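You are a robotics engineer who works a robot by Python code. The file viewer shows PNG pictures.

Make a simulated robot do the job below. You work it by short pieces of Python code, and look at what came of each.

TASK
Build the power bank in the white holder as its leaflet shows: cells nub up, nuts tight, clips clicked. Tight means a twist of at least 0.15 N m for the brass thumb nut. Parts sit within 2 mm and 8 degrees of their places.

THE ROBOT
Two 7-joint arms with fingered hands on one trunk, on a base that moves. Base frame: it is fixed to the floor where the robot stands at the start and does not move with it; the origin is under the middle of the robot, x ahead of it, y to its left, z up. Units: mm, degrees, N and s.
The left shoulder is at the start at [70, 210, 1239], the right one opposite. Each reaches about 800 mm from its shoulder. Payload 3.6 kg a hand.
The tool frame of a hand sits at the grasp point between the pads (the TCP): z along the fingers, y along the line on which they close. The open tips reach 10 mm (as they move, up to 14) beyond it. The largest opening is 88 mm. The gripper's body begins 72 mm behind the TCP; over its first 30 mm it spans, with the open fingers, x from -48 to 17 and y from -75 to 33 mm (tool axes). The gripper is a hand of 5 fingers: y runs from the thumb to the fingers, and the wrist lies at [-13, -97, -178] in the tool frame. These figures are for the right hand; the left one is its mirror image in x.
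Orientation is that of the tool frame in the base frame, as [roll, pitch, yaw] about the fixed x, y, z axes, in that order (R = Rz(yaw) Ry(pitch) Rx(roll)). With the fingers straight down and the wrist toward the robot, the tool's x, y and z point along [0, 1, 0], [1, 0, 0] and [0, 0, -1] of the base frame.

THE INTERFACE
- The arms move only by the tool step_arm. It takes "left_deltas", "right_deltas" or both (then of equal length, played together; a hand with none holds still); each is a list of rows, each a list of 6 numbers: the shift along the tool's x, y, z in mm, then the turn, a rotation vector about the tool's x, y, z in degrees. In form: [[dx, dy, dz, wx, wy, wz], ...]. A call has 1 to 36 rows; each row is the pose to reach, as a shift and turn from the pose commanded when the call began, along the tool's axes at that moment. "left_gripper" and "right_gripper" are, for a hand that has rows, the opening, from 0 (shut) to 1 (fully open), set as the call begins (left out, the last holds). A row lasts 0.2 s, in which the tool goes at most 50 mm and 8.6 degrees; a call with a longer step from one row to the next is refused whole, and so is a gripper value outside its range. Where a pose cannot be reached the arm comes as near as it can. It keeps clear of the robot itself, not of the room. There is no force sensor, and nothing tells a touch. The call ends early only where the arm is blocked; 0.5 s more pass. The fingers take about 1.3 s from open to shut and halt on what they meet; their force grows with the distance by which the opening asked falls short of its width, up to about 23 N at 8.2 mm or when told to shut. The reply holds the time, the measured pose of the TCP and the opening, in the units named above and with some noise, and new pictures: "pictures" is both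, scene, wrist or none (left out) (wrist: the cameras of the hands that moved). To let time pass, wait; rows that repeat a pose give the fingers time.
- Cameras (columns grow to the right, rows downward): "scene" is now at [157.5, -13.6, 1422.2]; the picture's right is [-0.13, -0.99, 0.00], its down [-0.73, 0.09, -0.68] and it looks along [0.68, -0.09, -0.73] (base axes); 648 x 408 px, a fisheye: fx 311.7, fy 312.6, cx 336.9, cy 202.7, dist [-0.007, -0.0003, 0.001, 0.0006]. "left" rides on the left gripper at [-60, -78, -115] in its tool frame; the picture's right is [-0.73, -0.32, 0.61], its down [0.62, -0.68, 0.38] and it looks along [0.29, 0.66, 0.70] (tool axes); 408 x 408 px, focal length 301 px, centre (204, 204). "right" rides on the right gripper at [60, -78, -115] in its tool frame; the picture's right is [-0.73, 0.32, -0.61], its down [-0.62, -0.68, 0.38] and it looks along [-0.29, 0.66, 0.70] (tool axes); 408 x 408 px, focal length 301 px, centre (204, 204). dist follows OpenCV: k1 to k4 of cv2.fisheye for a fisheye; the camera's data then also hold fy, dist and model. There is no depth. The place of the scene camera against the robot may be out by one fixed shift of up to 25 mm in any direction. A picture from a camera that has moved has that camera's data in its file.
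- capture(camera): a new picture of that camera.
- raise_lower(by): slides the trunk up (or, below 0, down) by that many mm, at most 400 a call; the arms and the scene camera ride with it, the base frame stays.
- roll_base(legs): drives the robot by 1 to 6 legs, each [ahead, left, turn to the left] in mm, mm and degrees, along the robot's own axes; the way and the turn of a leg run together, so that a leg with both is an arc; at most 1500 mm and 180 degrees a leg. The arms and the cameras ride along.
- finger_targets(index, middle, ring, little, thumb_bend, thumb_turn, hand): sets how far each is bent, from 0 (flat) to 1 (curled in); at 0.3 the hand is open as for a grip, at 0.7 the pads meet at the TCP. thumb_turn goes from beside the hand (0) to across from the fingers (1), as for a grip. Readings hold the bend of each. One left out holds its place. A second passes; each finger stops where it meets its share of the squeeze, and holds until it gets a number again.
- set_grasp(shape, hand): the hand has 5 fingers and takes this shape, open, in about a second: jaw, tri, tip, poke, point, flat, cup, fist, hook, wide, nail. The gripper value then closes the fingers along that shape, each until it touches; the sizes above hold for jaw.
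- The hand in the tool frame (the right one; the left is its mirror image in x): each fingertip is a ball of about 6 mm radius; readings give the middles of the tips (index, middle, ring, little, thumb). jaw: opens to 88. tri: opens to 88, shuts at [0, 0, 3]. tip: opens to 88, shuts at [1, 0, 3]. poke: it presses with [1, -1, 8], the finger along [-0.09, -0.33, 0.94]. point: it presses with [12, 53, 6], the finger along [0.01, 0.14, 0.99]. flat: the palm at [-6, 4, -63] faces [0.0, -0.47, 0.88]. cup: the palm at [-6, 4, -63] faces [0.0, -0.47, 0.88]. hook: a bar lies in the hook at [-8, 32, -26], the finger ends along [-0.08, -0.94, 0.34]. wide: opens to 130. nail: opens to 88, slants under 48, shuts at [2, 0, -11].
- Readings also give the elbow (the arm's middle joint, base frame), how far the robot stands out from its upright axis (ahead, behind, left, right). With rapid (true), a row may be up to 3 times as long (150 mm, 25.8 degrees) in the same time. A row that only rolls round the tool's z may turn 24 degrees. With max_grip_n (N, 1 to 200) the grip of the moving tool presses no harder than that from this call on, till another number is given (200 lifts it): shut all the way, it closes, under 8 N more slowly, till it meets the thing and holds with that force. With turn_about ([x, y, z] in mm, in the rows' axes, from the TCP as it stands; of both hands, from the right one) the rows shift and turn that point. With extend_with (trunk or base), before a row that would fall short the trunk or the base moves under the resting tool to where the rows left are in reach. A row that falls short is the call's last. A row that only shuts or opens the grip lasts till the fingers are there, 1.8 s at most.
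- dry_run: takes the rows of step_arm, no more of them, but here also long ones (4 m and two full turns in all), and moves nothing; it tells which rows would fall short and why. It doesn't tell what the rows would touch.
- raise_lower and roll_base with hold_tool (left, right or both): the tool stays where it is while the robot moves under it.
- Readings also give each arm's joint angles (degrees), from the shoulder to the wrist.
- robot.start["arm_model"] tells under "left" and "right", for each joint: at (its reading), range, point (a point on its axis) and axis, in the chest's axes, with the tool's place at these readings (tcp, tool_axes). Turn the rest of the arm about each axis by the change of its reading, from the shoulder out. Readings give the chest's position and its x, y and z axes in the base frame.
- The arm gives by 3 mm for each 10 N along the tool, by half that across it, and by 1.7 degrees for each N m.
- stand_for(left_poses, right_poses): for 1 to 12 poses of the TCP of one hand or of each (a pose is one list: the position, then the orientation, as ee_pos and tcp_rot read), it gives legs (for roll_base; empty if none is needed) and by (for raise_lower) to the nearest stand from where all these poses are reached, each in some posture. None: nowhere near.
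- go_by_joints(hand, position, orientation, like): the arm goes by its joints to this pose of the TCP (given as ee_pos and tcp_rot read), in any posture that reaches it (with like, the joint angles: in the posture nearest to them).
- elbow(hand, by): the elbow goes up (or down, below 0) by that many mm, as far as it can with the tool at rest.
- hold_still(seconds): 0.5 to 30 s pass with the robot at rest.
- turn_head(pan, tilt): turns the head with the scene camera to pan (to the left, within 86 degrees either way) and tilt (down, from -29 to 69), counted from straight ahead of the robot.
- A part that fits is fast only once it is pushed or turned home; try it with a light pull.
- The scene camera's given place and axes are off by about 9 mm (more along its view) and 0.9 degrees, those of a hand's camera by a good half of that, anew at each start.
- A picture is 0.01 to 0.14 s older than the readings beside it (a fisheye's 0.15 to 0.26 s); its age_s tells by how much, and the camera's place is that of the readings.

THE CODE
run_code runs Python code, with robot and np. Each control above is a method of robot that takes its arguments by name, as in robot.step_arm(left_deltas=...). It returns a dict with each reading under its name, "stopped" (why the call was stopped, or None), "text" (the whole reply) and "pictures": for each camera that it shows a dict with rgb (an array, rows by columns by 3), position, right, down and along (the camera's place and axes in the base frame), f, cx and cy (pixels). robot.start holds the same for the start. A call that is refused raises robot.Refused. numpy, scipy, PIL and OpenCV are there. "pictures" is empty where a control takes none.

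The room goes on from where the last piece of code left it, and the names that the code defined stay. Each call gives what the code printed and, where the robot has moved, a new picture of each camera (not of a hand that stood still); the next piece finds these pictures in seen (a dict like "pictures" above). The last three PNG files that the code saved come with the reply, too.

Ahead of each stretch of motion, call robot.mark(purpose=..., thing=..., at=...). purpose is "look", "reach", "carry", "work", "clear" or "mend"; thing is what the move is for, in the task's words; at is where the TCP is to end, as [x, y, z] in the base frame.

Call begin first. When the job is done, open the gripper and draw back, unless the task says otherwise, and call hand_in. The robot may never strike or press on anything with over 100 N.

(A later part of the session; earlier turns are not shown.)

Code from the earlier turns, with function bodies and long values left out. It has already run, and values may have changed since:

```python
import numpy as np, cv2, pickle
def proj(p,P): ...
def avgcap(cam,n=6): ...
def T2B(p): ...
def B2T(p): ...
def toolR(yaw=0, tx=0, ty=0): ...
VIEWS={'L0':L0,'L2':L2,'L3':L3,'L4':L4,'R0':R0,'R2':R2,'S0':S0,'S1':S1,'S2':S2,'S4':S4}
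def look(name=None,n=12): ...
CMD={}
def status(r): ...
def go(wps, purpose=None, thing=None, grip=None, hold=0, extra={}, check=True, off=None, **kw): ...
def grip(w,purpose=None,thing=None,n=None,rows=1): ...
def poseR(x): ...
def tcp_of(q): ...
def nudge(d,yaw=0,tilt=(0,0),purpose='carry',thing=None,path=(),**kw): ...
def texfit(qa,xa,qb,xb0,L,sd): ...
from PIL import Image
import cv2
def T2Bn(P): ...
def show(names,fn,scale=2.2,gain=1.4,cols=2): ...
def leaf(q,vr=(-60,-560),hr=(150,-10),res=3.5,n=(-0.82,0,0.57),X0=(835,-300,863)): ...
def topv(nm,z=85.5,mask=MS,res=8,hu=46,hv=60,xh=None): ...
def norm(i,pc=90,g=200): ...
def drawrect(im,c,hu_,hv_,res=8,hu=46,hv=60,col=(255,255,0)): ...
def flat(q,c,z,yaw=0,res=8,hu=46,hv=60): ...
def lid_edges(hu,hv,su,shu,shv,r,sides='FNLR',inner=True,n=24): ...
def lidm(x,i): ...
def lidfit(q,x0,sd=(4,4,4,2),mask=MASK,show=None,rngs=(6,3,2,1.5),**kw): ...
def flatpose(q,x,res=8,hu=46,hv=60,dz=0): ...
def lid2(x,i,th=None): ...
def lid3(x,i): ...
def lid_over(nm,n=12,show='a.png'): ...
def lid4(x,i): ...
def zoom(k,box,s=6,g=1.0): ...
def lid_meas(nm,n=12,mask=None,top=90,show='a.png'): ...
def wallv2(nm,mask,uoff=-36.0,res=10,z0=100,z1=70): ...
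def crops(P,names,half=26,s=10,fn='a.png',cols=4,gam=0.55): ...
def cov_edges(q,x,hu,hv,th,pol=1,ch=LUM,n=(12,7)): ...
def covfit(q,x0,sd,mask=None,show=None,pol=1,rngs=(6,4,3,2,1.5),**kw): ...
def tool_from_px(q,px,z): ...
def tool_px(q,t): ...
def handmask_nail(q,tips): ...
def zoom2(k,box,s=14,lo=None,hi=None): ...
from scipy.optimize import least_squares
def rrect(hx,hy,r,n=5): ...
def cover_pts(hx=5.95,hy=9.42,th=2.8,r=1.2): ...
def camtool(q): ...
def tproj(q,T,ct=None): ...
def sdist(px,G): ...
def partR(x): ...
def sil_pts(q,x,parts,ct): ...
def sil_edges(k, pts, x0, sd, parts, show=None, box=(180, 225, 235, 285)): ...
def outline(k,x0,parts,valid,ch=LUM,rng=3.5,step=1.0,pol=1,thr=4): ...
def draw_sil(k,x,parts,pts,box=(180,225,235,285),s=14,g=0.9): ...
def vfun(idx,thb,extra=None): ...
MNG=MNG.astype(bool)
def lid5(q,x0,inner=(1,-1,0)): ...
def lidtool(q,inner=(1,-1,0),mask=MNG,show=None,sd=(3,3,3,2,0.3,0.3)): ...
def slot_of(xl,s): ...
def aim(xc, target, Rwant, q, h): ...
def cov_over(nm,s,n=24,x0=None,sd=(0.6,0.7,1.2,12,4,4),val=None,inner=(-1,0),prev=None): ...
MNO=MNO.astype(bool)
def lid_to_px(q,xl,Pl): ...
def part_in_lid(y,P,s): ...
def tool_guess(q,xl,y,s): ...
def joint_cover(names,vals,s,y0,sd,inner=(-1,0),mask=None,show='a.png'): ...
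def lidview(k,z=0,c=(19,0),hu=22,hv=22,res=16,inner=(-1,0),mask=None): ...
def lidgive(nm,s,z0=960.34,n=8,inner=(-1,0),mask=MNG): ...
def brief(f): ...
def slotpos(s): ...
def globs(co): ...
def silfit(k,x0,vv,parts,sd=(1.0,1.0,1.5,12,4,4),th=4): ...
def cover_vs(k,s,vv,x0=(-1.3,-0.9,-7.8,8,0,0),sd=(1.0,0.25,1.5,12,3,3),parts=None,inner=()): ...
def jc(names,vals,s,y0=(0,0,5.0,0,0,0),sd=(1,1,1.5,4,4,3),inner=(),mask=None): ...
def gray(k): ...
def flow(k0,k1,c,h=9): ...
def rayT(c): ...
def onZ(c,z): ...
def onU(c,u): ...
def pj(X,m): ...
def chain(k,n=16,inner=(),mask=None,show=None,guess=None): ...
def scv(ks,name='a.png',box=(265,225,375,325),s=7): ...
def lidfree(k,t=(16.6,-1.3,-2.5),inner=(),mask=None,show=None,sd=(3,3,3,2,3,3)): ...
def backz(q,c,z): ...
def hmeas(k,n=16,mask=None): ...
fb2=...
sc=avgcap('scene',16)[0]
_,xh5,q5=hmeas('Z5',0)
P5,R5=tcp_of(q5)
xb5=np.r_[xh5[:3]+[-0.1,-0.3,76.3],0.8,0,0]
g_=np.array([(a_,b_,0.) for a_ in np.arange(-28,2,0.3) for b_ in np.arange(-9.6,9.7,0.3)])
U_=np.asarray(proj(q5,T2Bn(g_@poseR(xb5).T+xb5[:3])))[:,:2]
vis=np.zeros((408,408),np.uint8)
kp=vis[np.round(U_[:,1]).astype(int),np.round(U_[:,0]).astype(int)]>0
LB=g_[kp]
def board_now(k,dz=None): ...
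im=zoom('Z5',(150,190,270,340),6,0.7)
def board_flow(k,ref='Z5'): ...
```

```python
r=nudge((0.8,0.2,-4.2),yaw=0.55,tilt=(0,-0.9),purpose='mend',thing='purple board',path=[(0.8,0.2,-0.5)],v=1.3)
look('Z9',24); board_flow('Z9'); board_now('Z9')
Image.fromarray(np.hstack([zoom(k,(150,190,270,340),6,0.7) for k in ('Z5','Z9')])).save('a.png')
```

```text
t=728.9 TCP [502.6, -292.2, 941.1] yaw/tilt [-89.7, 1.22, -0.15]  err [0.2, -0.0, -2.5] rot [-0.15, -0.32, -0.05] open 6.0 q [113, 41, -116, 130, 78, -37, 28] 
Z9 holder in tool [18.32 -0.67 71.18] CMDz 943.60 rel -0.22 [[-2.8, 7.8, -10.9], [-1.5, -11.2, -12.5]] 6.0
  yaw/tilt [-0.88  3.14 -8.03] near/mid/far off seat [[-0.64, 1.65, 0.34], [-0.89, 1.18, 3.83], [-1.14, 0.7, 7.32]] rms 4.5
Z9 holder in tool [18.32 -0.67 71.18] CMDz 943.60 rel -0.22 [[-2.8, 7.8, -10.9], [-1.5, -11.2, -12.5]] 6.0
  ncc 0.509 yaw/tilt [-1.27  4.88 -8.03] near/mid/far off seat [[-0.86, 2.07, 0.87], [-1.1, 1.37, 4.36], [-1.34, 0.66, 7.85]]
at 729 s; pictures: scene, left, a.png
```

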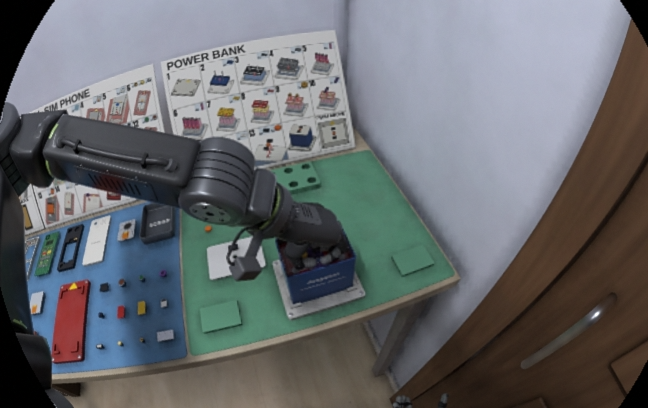

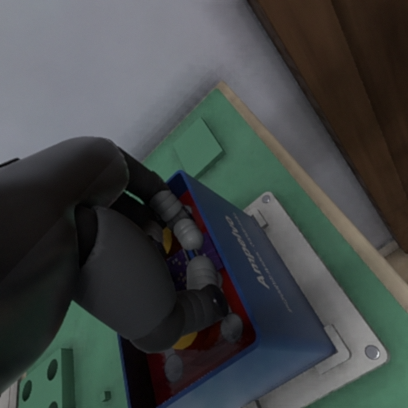

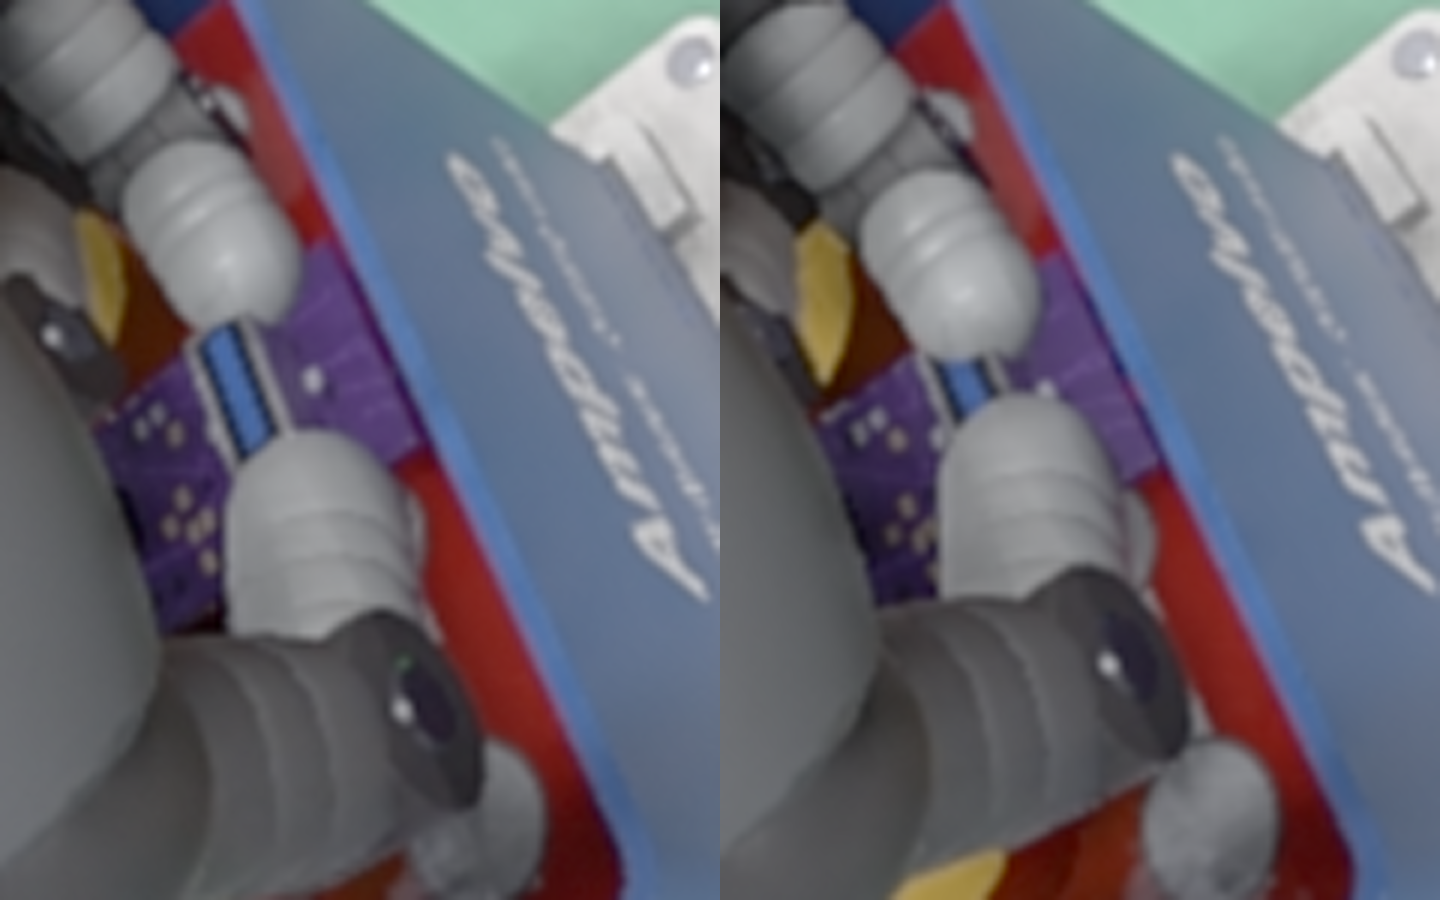

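```python
look('Z9b',32)
def rectif(k,z,hu=34,hv=22,res=14,gain=None):
    _,xh_,qq=hmeas(k,0) if k in VIEWS else None
    im=topv(k,z=z,res=res,hu=hu,hv=hv,xh=xh_); im=np.clip(255*(im/np.percentile(im,97))**0.7,0,255).astype(np.uint8).copy()
    def P_(u_,v_): return (int((hv-v_)*res),int((hu-u_)*res))
    cv2.rectangle(im,P_(28.7,10.1),P_(-28.9,-10.7),(255,255,0),1)
    return im
Image.fromarray(np.hstack([rectif(k,z_,hv=18) for k,z_ in (('Z4',76.3),('Z5',76.3),('Z9b',76.3))])).save('a.png')
sc=avgcap('scene',32)[0]; VIEWS['SCZ9']=sc; scv(('SCZ3','SCZ9'),'b.png',box=(285,228,345,280),s=13)
Image.fromarray(zoom('Z9b',(160,215,235,305),12,0.6)).save('c.png')
```

```text
Z4 holder in tool [19.56 -0.38 68.17] CMDz 943.60 rel -3.23 [[-0.8, 21.4, -9.5], [-1.1, -21.6, -10.4]] 28.7
Z5 holder in tool [19.95 -0.65 69.85] CMDz 943.60 rel -1.55 [[-2.0, 10.9, -11.0], [-2.3, -13.7, -11.2]] 13.6
Z9b holder in tool [18.32 -0.68 71.18] CMDz 943.60 rel -0.22 [[-2.8, 7.8, -10.9], [-1.5, -11.2, -12.5]] 6.0
at 729 s; pictures: a.png, b.png, c.png
```

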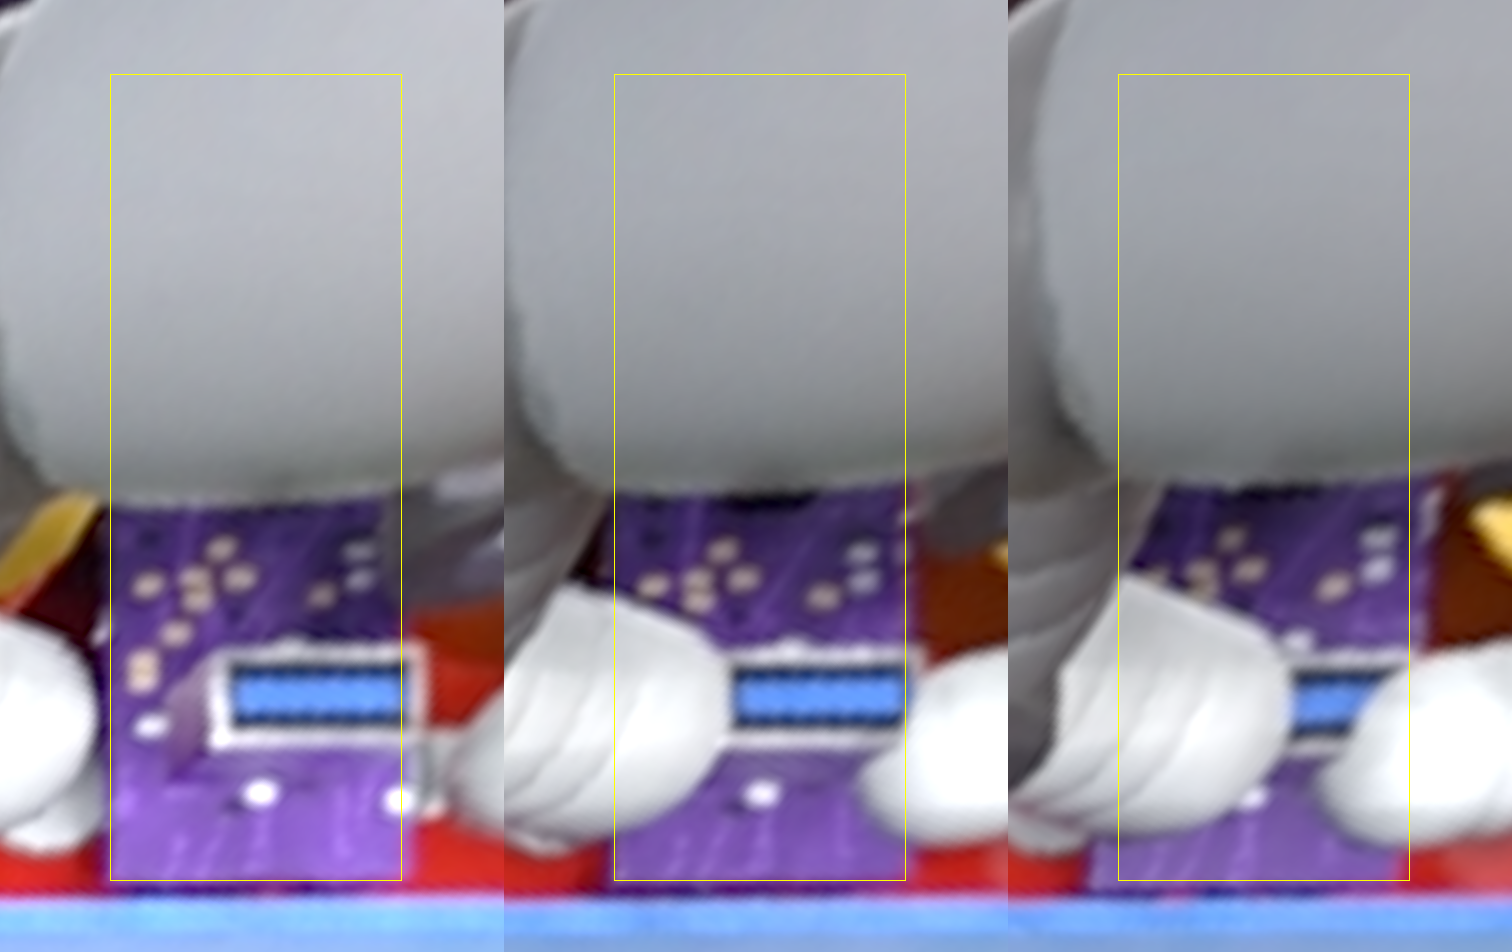

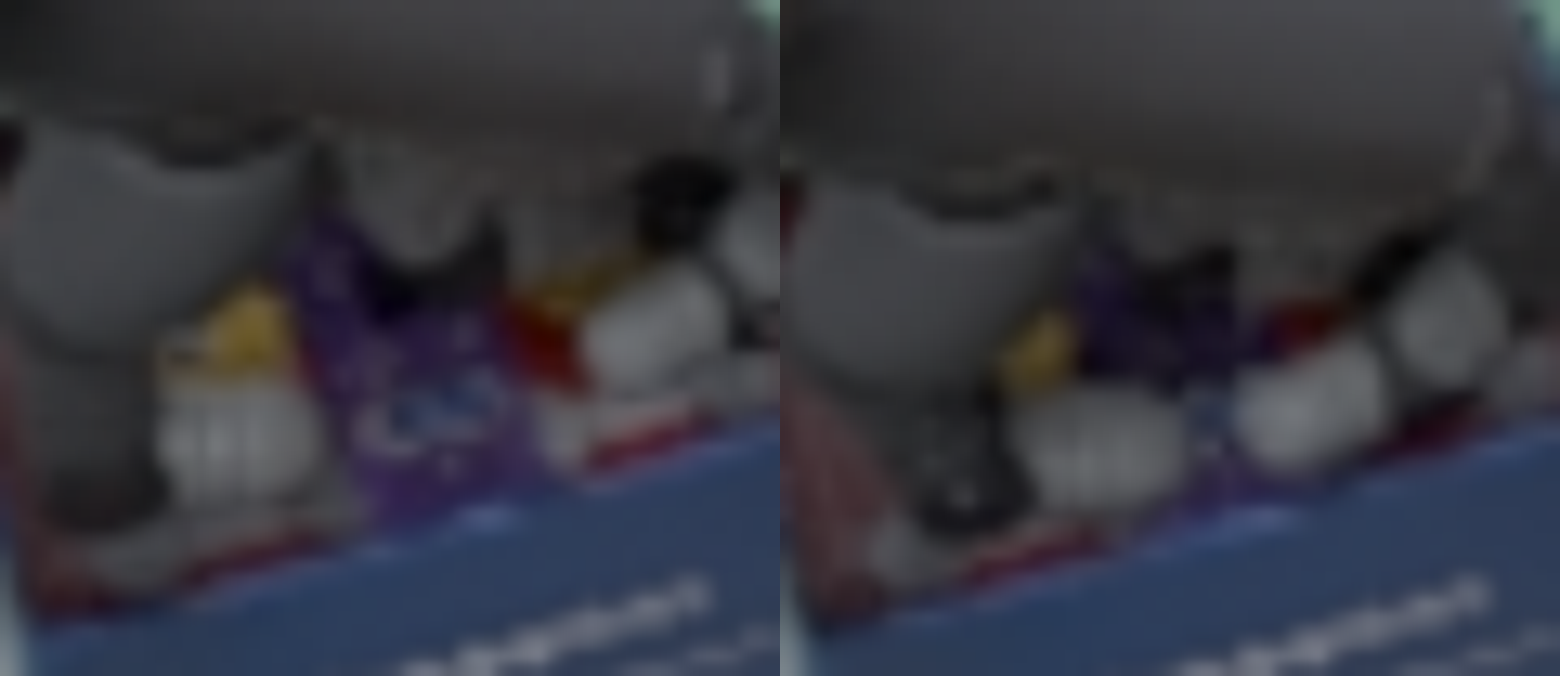

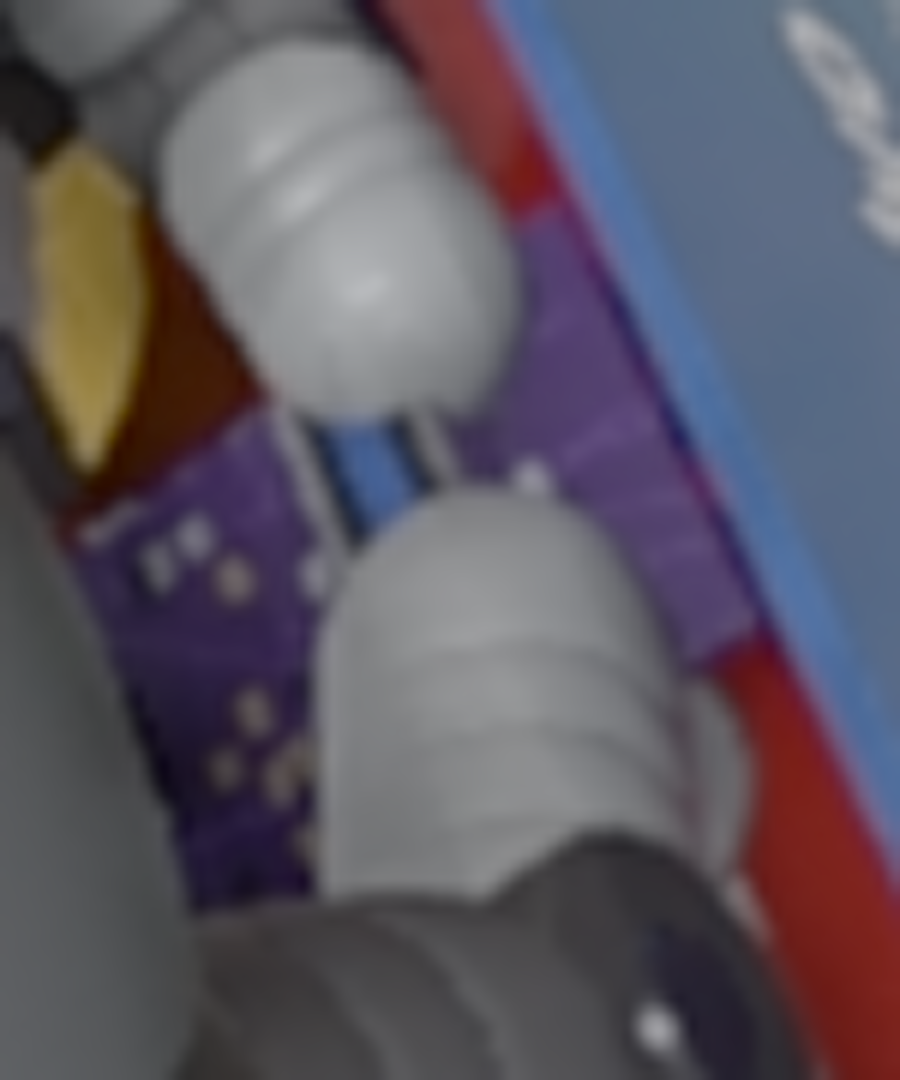

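```python
r=grip(27,'mend','purple board',9)
look('Z10',24)
Image.fromarray(np.hstack([rectif(k,z_,hv=18) for k,z_ in (('Z4',76.3),('Z10',76.3),('Z10',77.8))])).save('a.png')
sc=avgcap('scene',24)[0]; VIEWS['SCZ10']=sc; scv(('SCZ3','SCZ10'),'b.png',box=(285,228,345,280),s=13)
```

```text
t=730.6 TCP [503.5, -293.7, 941.7] yaw/tilt [-89.73, 1.16, -0.12]  err [1.1, -1.5, -1.9] rot [-0.13, -0.26, -0.08] open 28.9 q [113, 41, -116, 130, 77, -37, 28] 
   tips [-1.6, 19.7, -10.5] [-1.1, -20.6, -11.8] bend [0.68, 0.93, 0.95, 0.97, 0.48, 1.0]
Z4 holder in tool [19.56 -0.38 68.17] CMDz 943.60 rel -3.23 [[-0.8, 21.4, -9.5], [-1.1, -21.6, -10.4]] 28.7
Z10 holder in tool [18.18 -0.6  70.51] CMDz 943.60 rel -0.89 [[-1.6, 19.7, -10.5], [-1.1, -20.6, -11.8]] 28.9
Z10 holder in tool [18.18 -0.6  70.51] CMDz 943.60 rel -0.89 [[-1.6, 19.7, -10.5], [-1.1, -20.6, -11.8]] 28.9
at 731 s; pictures: scene, left, a.png, b.png
```

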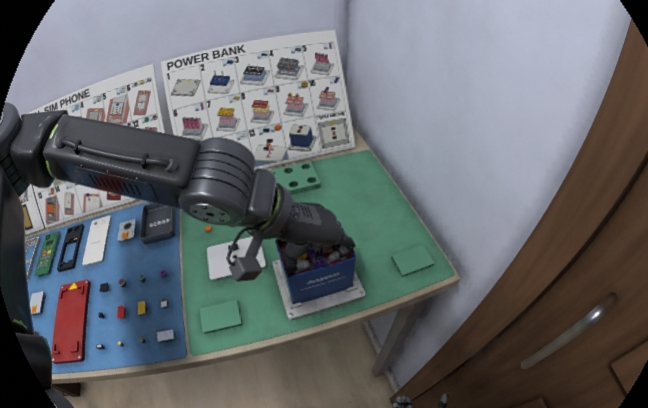

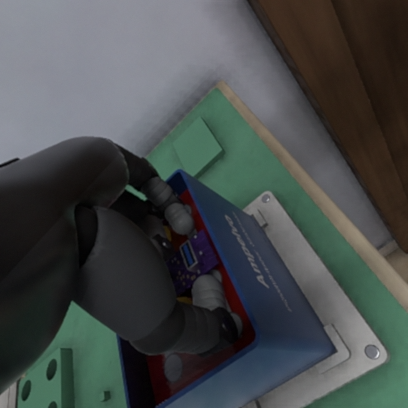

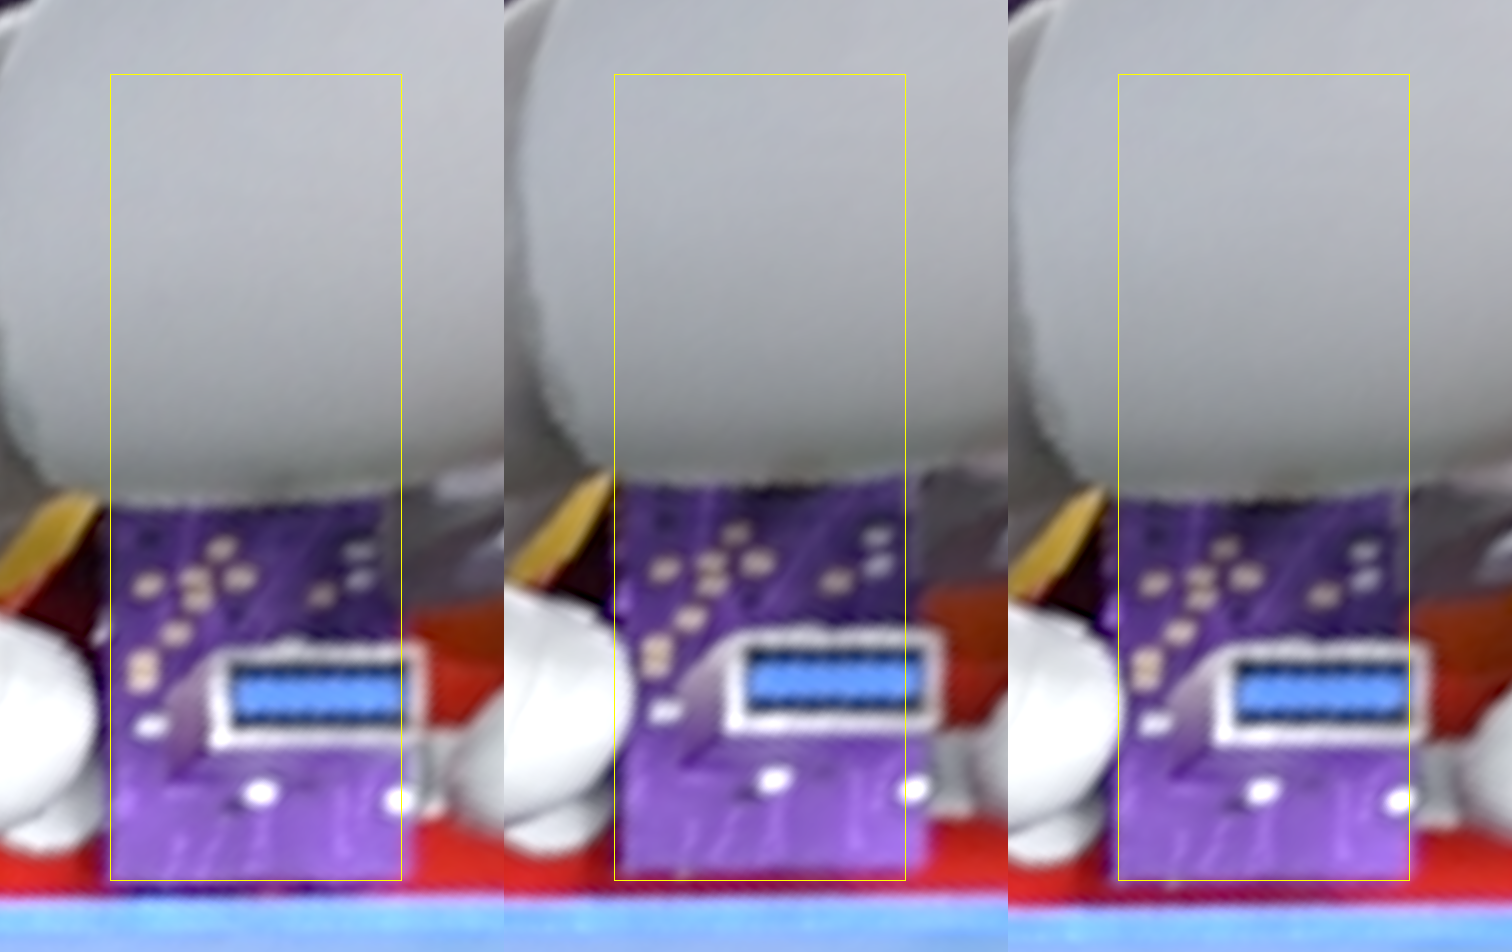

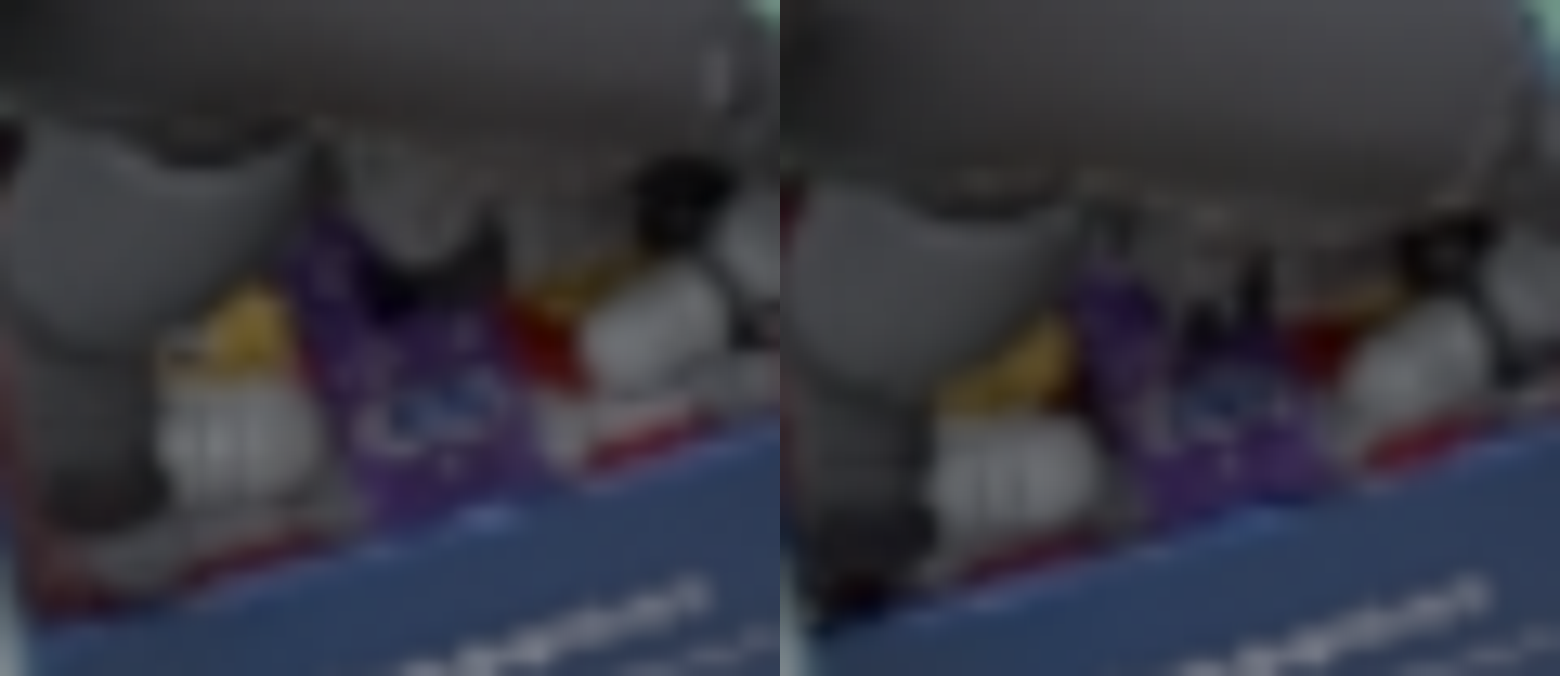

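```python
P0=CMD['P']+CMD['off']; Rw=toolR(-89.1,0,0)
tgt=np.array([520.5,-292.0,975.])
r=go([(P0+[0,0,18],CMD['R'],8),(tgt,Rw,14)],'mend','purple board')
robot.mark(purpose='mend',thing='purple board',at=T2B(tgt).round(1).tolist())
r=robot.set_grasp(shape='poke',hand='left'); status(r); print(r['left_fingertips'],r['left_bend'])
MP=(MNO|MNG).copy()
ht,xh,q=hmeas('Z11',24)
Image.fromarray(zoom('Z11',(100,130,340,400),4,0.7)).save('a.png')
sc=avgcap('scene',12)[0]; VIEWS['SCZ11']=sc; scv(('SCZ11',),'b.png',box=(265,195,375,295),s=9)
```

```text
t=732.3 TCP [522.2, -293.6, 973.3] yaw/tilt [-89.35, 0.24, -0.15]  err [1.2, -0.8, -3.7] rot [-0.14, -0.24, -0.25] open 28.0 q [116, 43, -114, 126, 90, -38, 18] 
t=733.9 TCP [522.3, -293.5, 973.3] yaw/tilt [-89.32, 0.26, -0.16]  err [1.3, -0.7, -3.7] rot [-0.16, -0.26, -0.22] open 0.1 q [116, 43, -114, 126, 90, -38, 18] 
[[-1.0, 2.6, 2.4], [6.6, -2.7, -36.8], [20.7, -6.2, -41.0], [31.5, -7.7, -46.2], [-9.9, 2.2, -32.1]] [0.7, 0.91, 0.91, 0.92, 1.0, 0.93]
Z11 holder in tool [  0.7   -1.66 103.84] CMDz 977.00 rel -0.96 [[-1.0, 2.6, 2.4], [-9.9, 2.2, -32.1]] 0.1
at 734 s; pictures: scene, left, a.png, b.png
```

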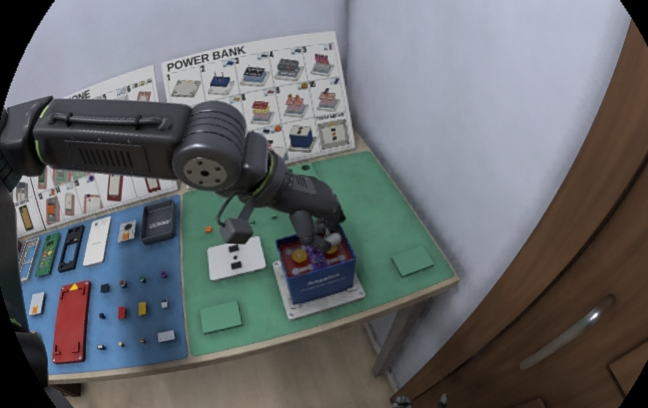

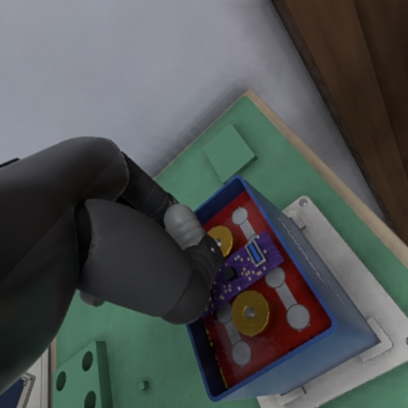

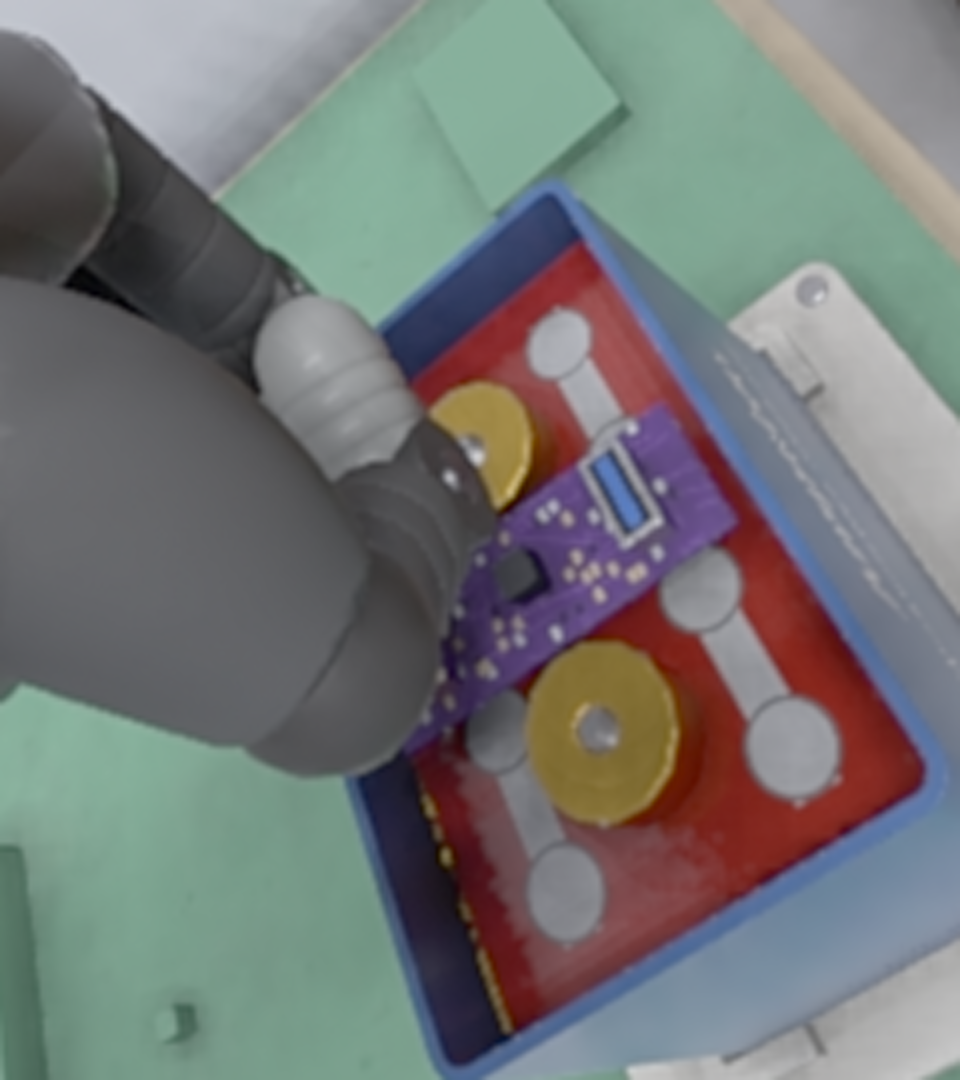

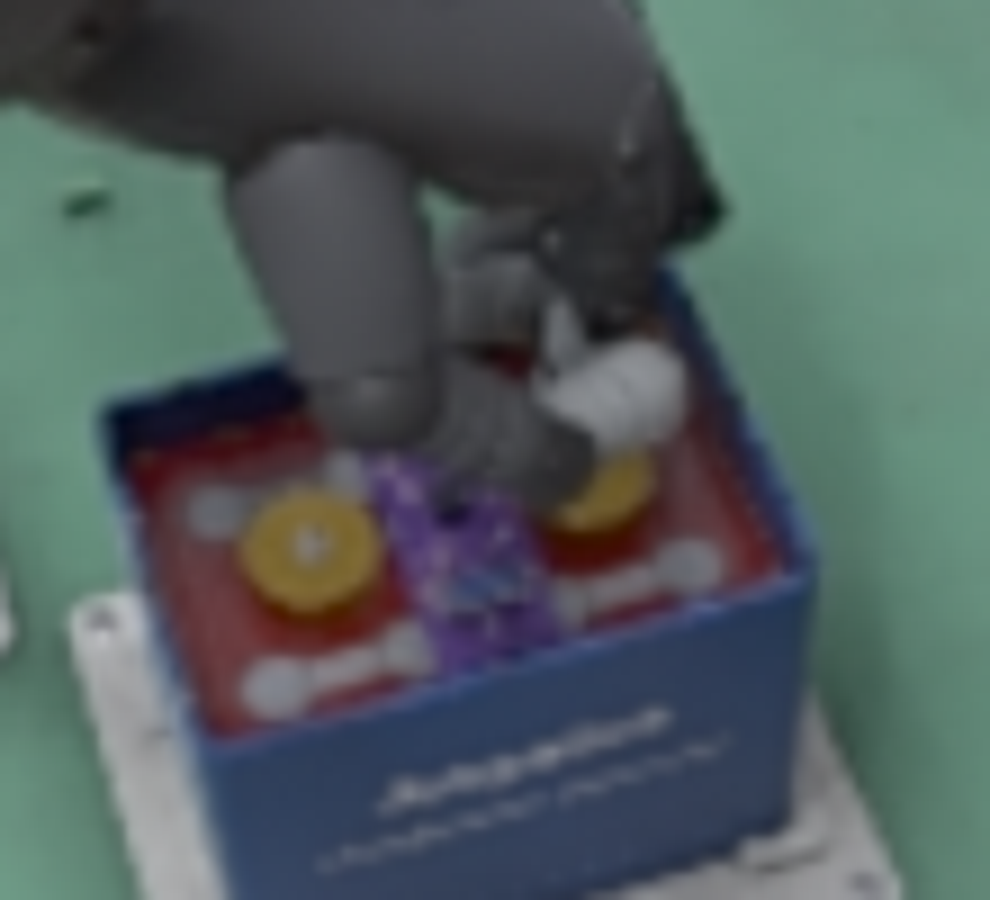

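```python
Pn,Rn=tcp_of(q)
d=B2T(Rn@np.array([2.1,-2.7,0])); d[2]=0; print(d)
r=nudge(d+[0,0,-24.0],purpose='work',thing='purple board',path=[d+[0,0,-13]],v=4,hold=1)
ht,xh,q=hmeas('Z12',24)
Image.fromarray(np.hstack([rectif(k,z_,hv=18) for k,z_ in (('Z4',76.3),('Z12',76.3),('Z11',77.8))])).save('a.png')
Image.fromarray(zoom('Z12',(100,130,340,400),4,0.7)).save('b.png')
```

```text
[2.0678463 2.7247033 0.       ]
t=736.4 TCP [524.8, -291.9, 962.1] yaw/tilt [-89.28, 0.4, -0.77]  err [1.7, -1.8, 9.1] rot [-0.76, -0.42, -0.18] open 0.1 q [114, 43, -115, 126, 87, -37, 18] 
Z12 holder in tool [-2.53 -2.06 90.92] CMDz 953.00 rel 10.12 [[-2.2, -0.9, 1.9], [-5.2, -2.7, -34.8]] 0.1
Z4 holder in tool [19.56 -0.38 68.17] CMDz 953.00 rel -12.63 [[-0.8, 21.4, -9.5], [-1.1, -21.6, -10.4]] 28.7
Z12 holder in tool [-2.53 -2.06 90.92] CMDz 953.00 rel 10.12 [[-2.2, -0.9, 1.9], [-5.2, -2.7, -34.8]] 0.1
Z11 holder in tool [  0.7   -1.66 103.84] CMDz 953.00 rel 23.04 [[-1.0, 2.6, 2.4], [-9.9, 2.2, -32.1]] 0.1
at 736 s; pictures: scene, left, a.png, b.png
```

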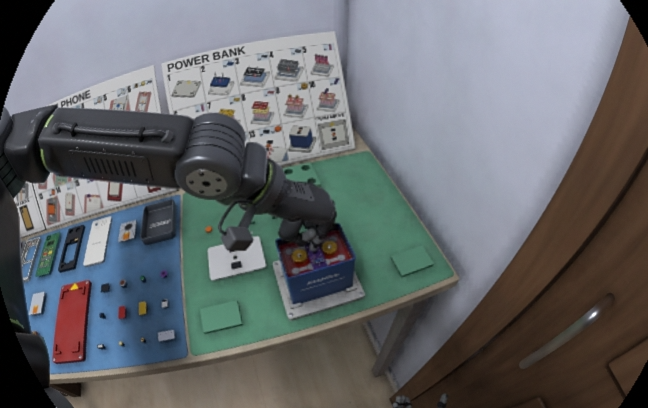

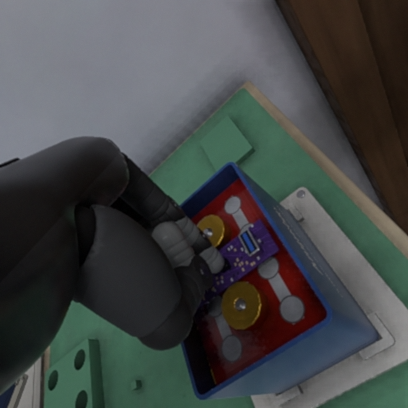

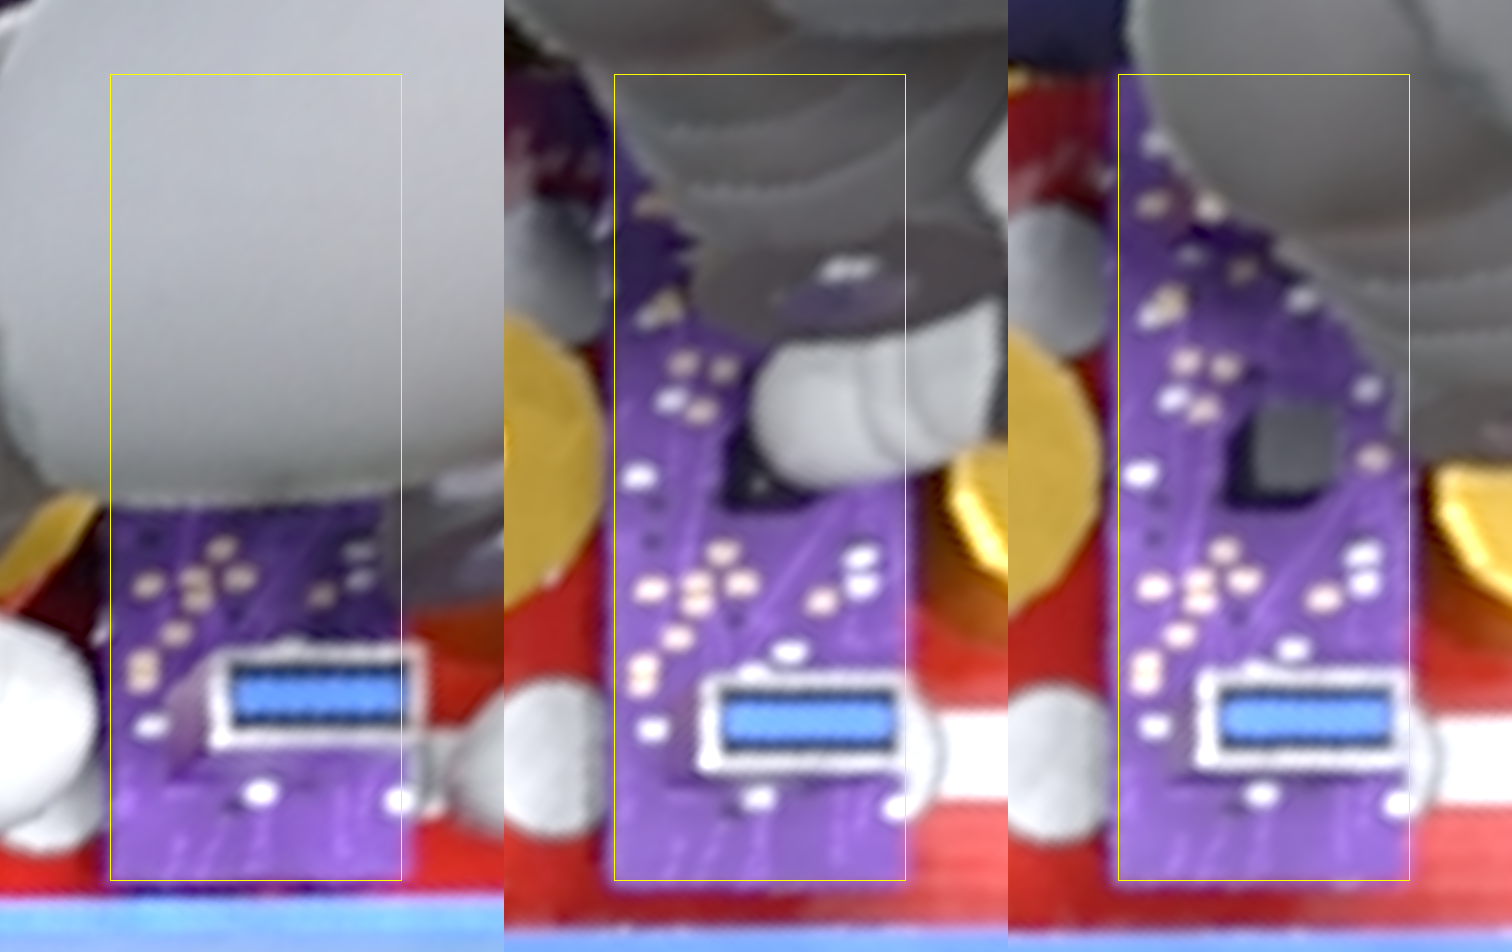

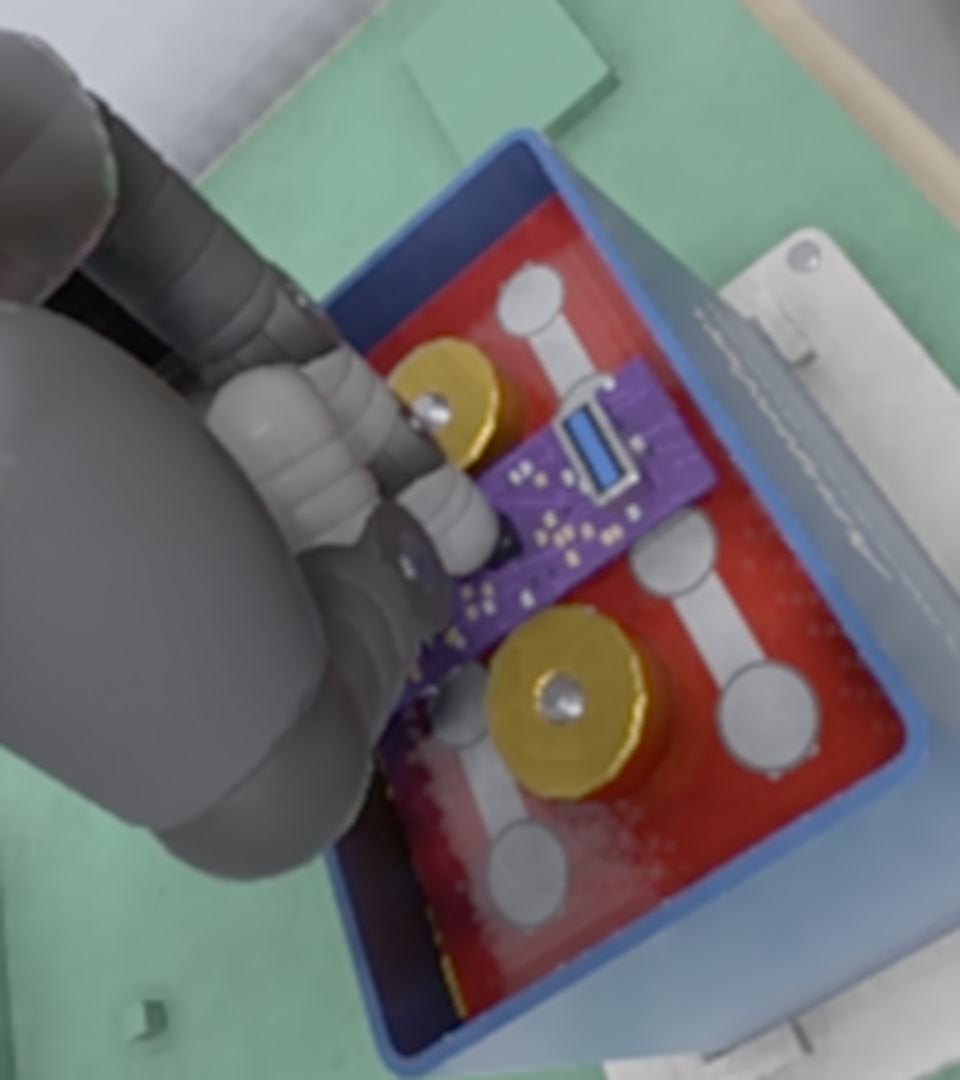

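```python
P0=CMD['P']+CMD['off']; Rw=toolR(-89.1,0,0)
tgt=np.array([508.,-291.5,972.])
r=go([(P0+[0,0,16],CMD['R'],8),(tgt,Rw,10)],'work','purple board')
look('Z13',16)
Image.fromarray(np.hstack([rectif(k,z_,hv=18) for k,z_ in (('Z4',76.3),('Z13',76.3))])).save('a.png')
r=robot.set_grasp(shape='nail',hand='left'); status(r); print(r['left_fingertips'])
P0=CMD['P']+CMD['off']
tgt=np.array([502.3,-291.9,947.])
r=go([(np.r_[tgt[:2],970.],Rw,1.3),(tgt,Rw,7)],'work','purple board',grip=29,extra={'max_grip_n':9})
ht,xh,q=hmeas('Z14',16)
Image.fromarray(zoom('Z14',(140,160,300,380),5,0.7)).save('b.png')
```

```text
t=737.9 TCP [509.8, -291.2, 971.8] yaw/tilt [-89.22, 0.08, -0.13]  err [1.3, 1.1, -2.2] rot [-0.13, -0.09, -0.12] open 0.1 q [116, 43, -115, 128, 88, -38, 22] 
Z4 holder in tool [19.56 -0.38 68.17] CMDz 974.00 rel -33.63 [[-0.8, 21.4, -9.5], [-1.1, -21.6, -10.4]] 28.7
Z13 holder in tool [ 11.82  -0.16 100.75] CMDz 974.00 rel -1.05 [[-1.7, 0.6, 2.8], [-5.2, -2.7, -34.8]] 0.1
t=738.8 TCP [509.7, -291.3, 971.7] yaw/tilt [-89.24, 0.07, -0.15]  err [1.2, 1.0, -2.3] rot [-0.15, -0.07, -0.14] open 80.4 q [116, 43, -115, 128, 88, -38, 22] 
[[-0.1, 46.6, 2.5], [6.3, -2.8, -38.1], [20.8, -5.8, -45.7], [31.1, -7.4, -52.2], [-0.5, -46.9, 2.6]]
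t=743.0 TCP [503.7, -291.9, 946.7] yaw/tilt [-89.2, 0.06, -0.17]  err [0.9, 0.8, -2.3] rot [-0.17, -0.06, -0.1] open 29.3 q [113, 42, -116, 130, 80, -36, 27] 
Z14 holder in tool [19.32 -0.96 76.04] CMDz 949.00 rel -0.76 [[-1.6, 21.5, -10.6], [-0.8, -20.7, -11.1]] 29.3
at 743 s; pictures: scene, left, a.png, b.png
```

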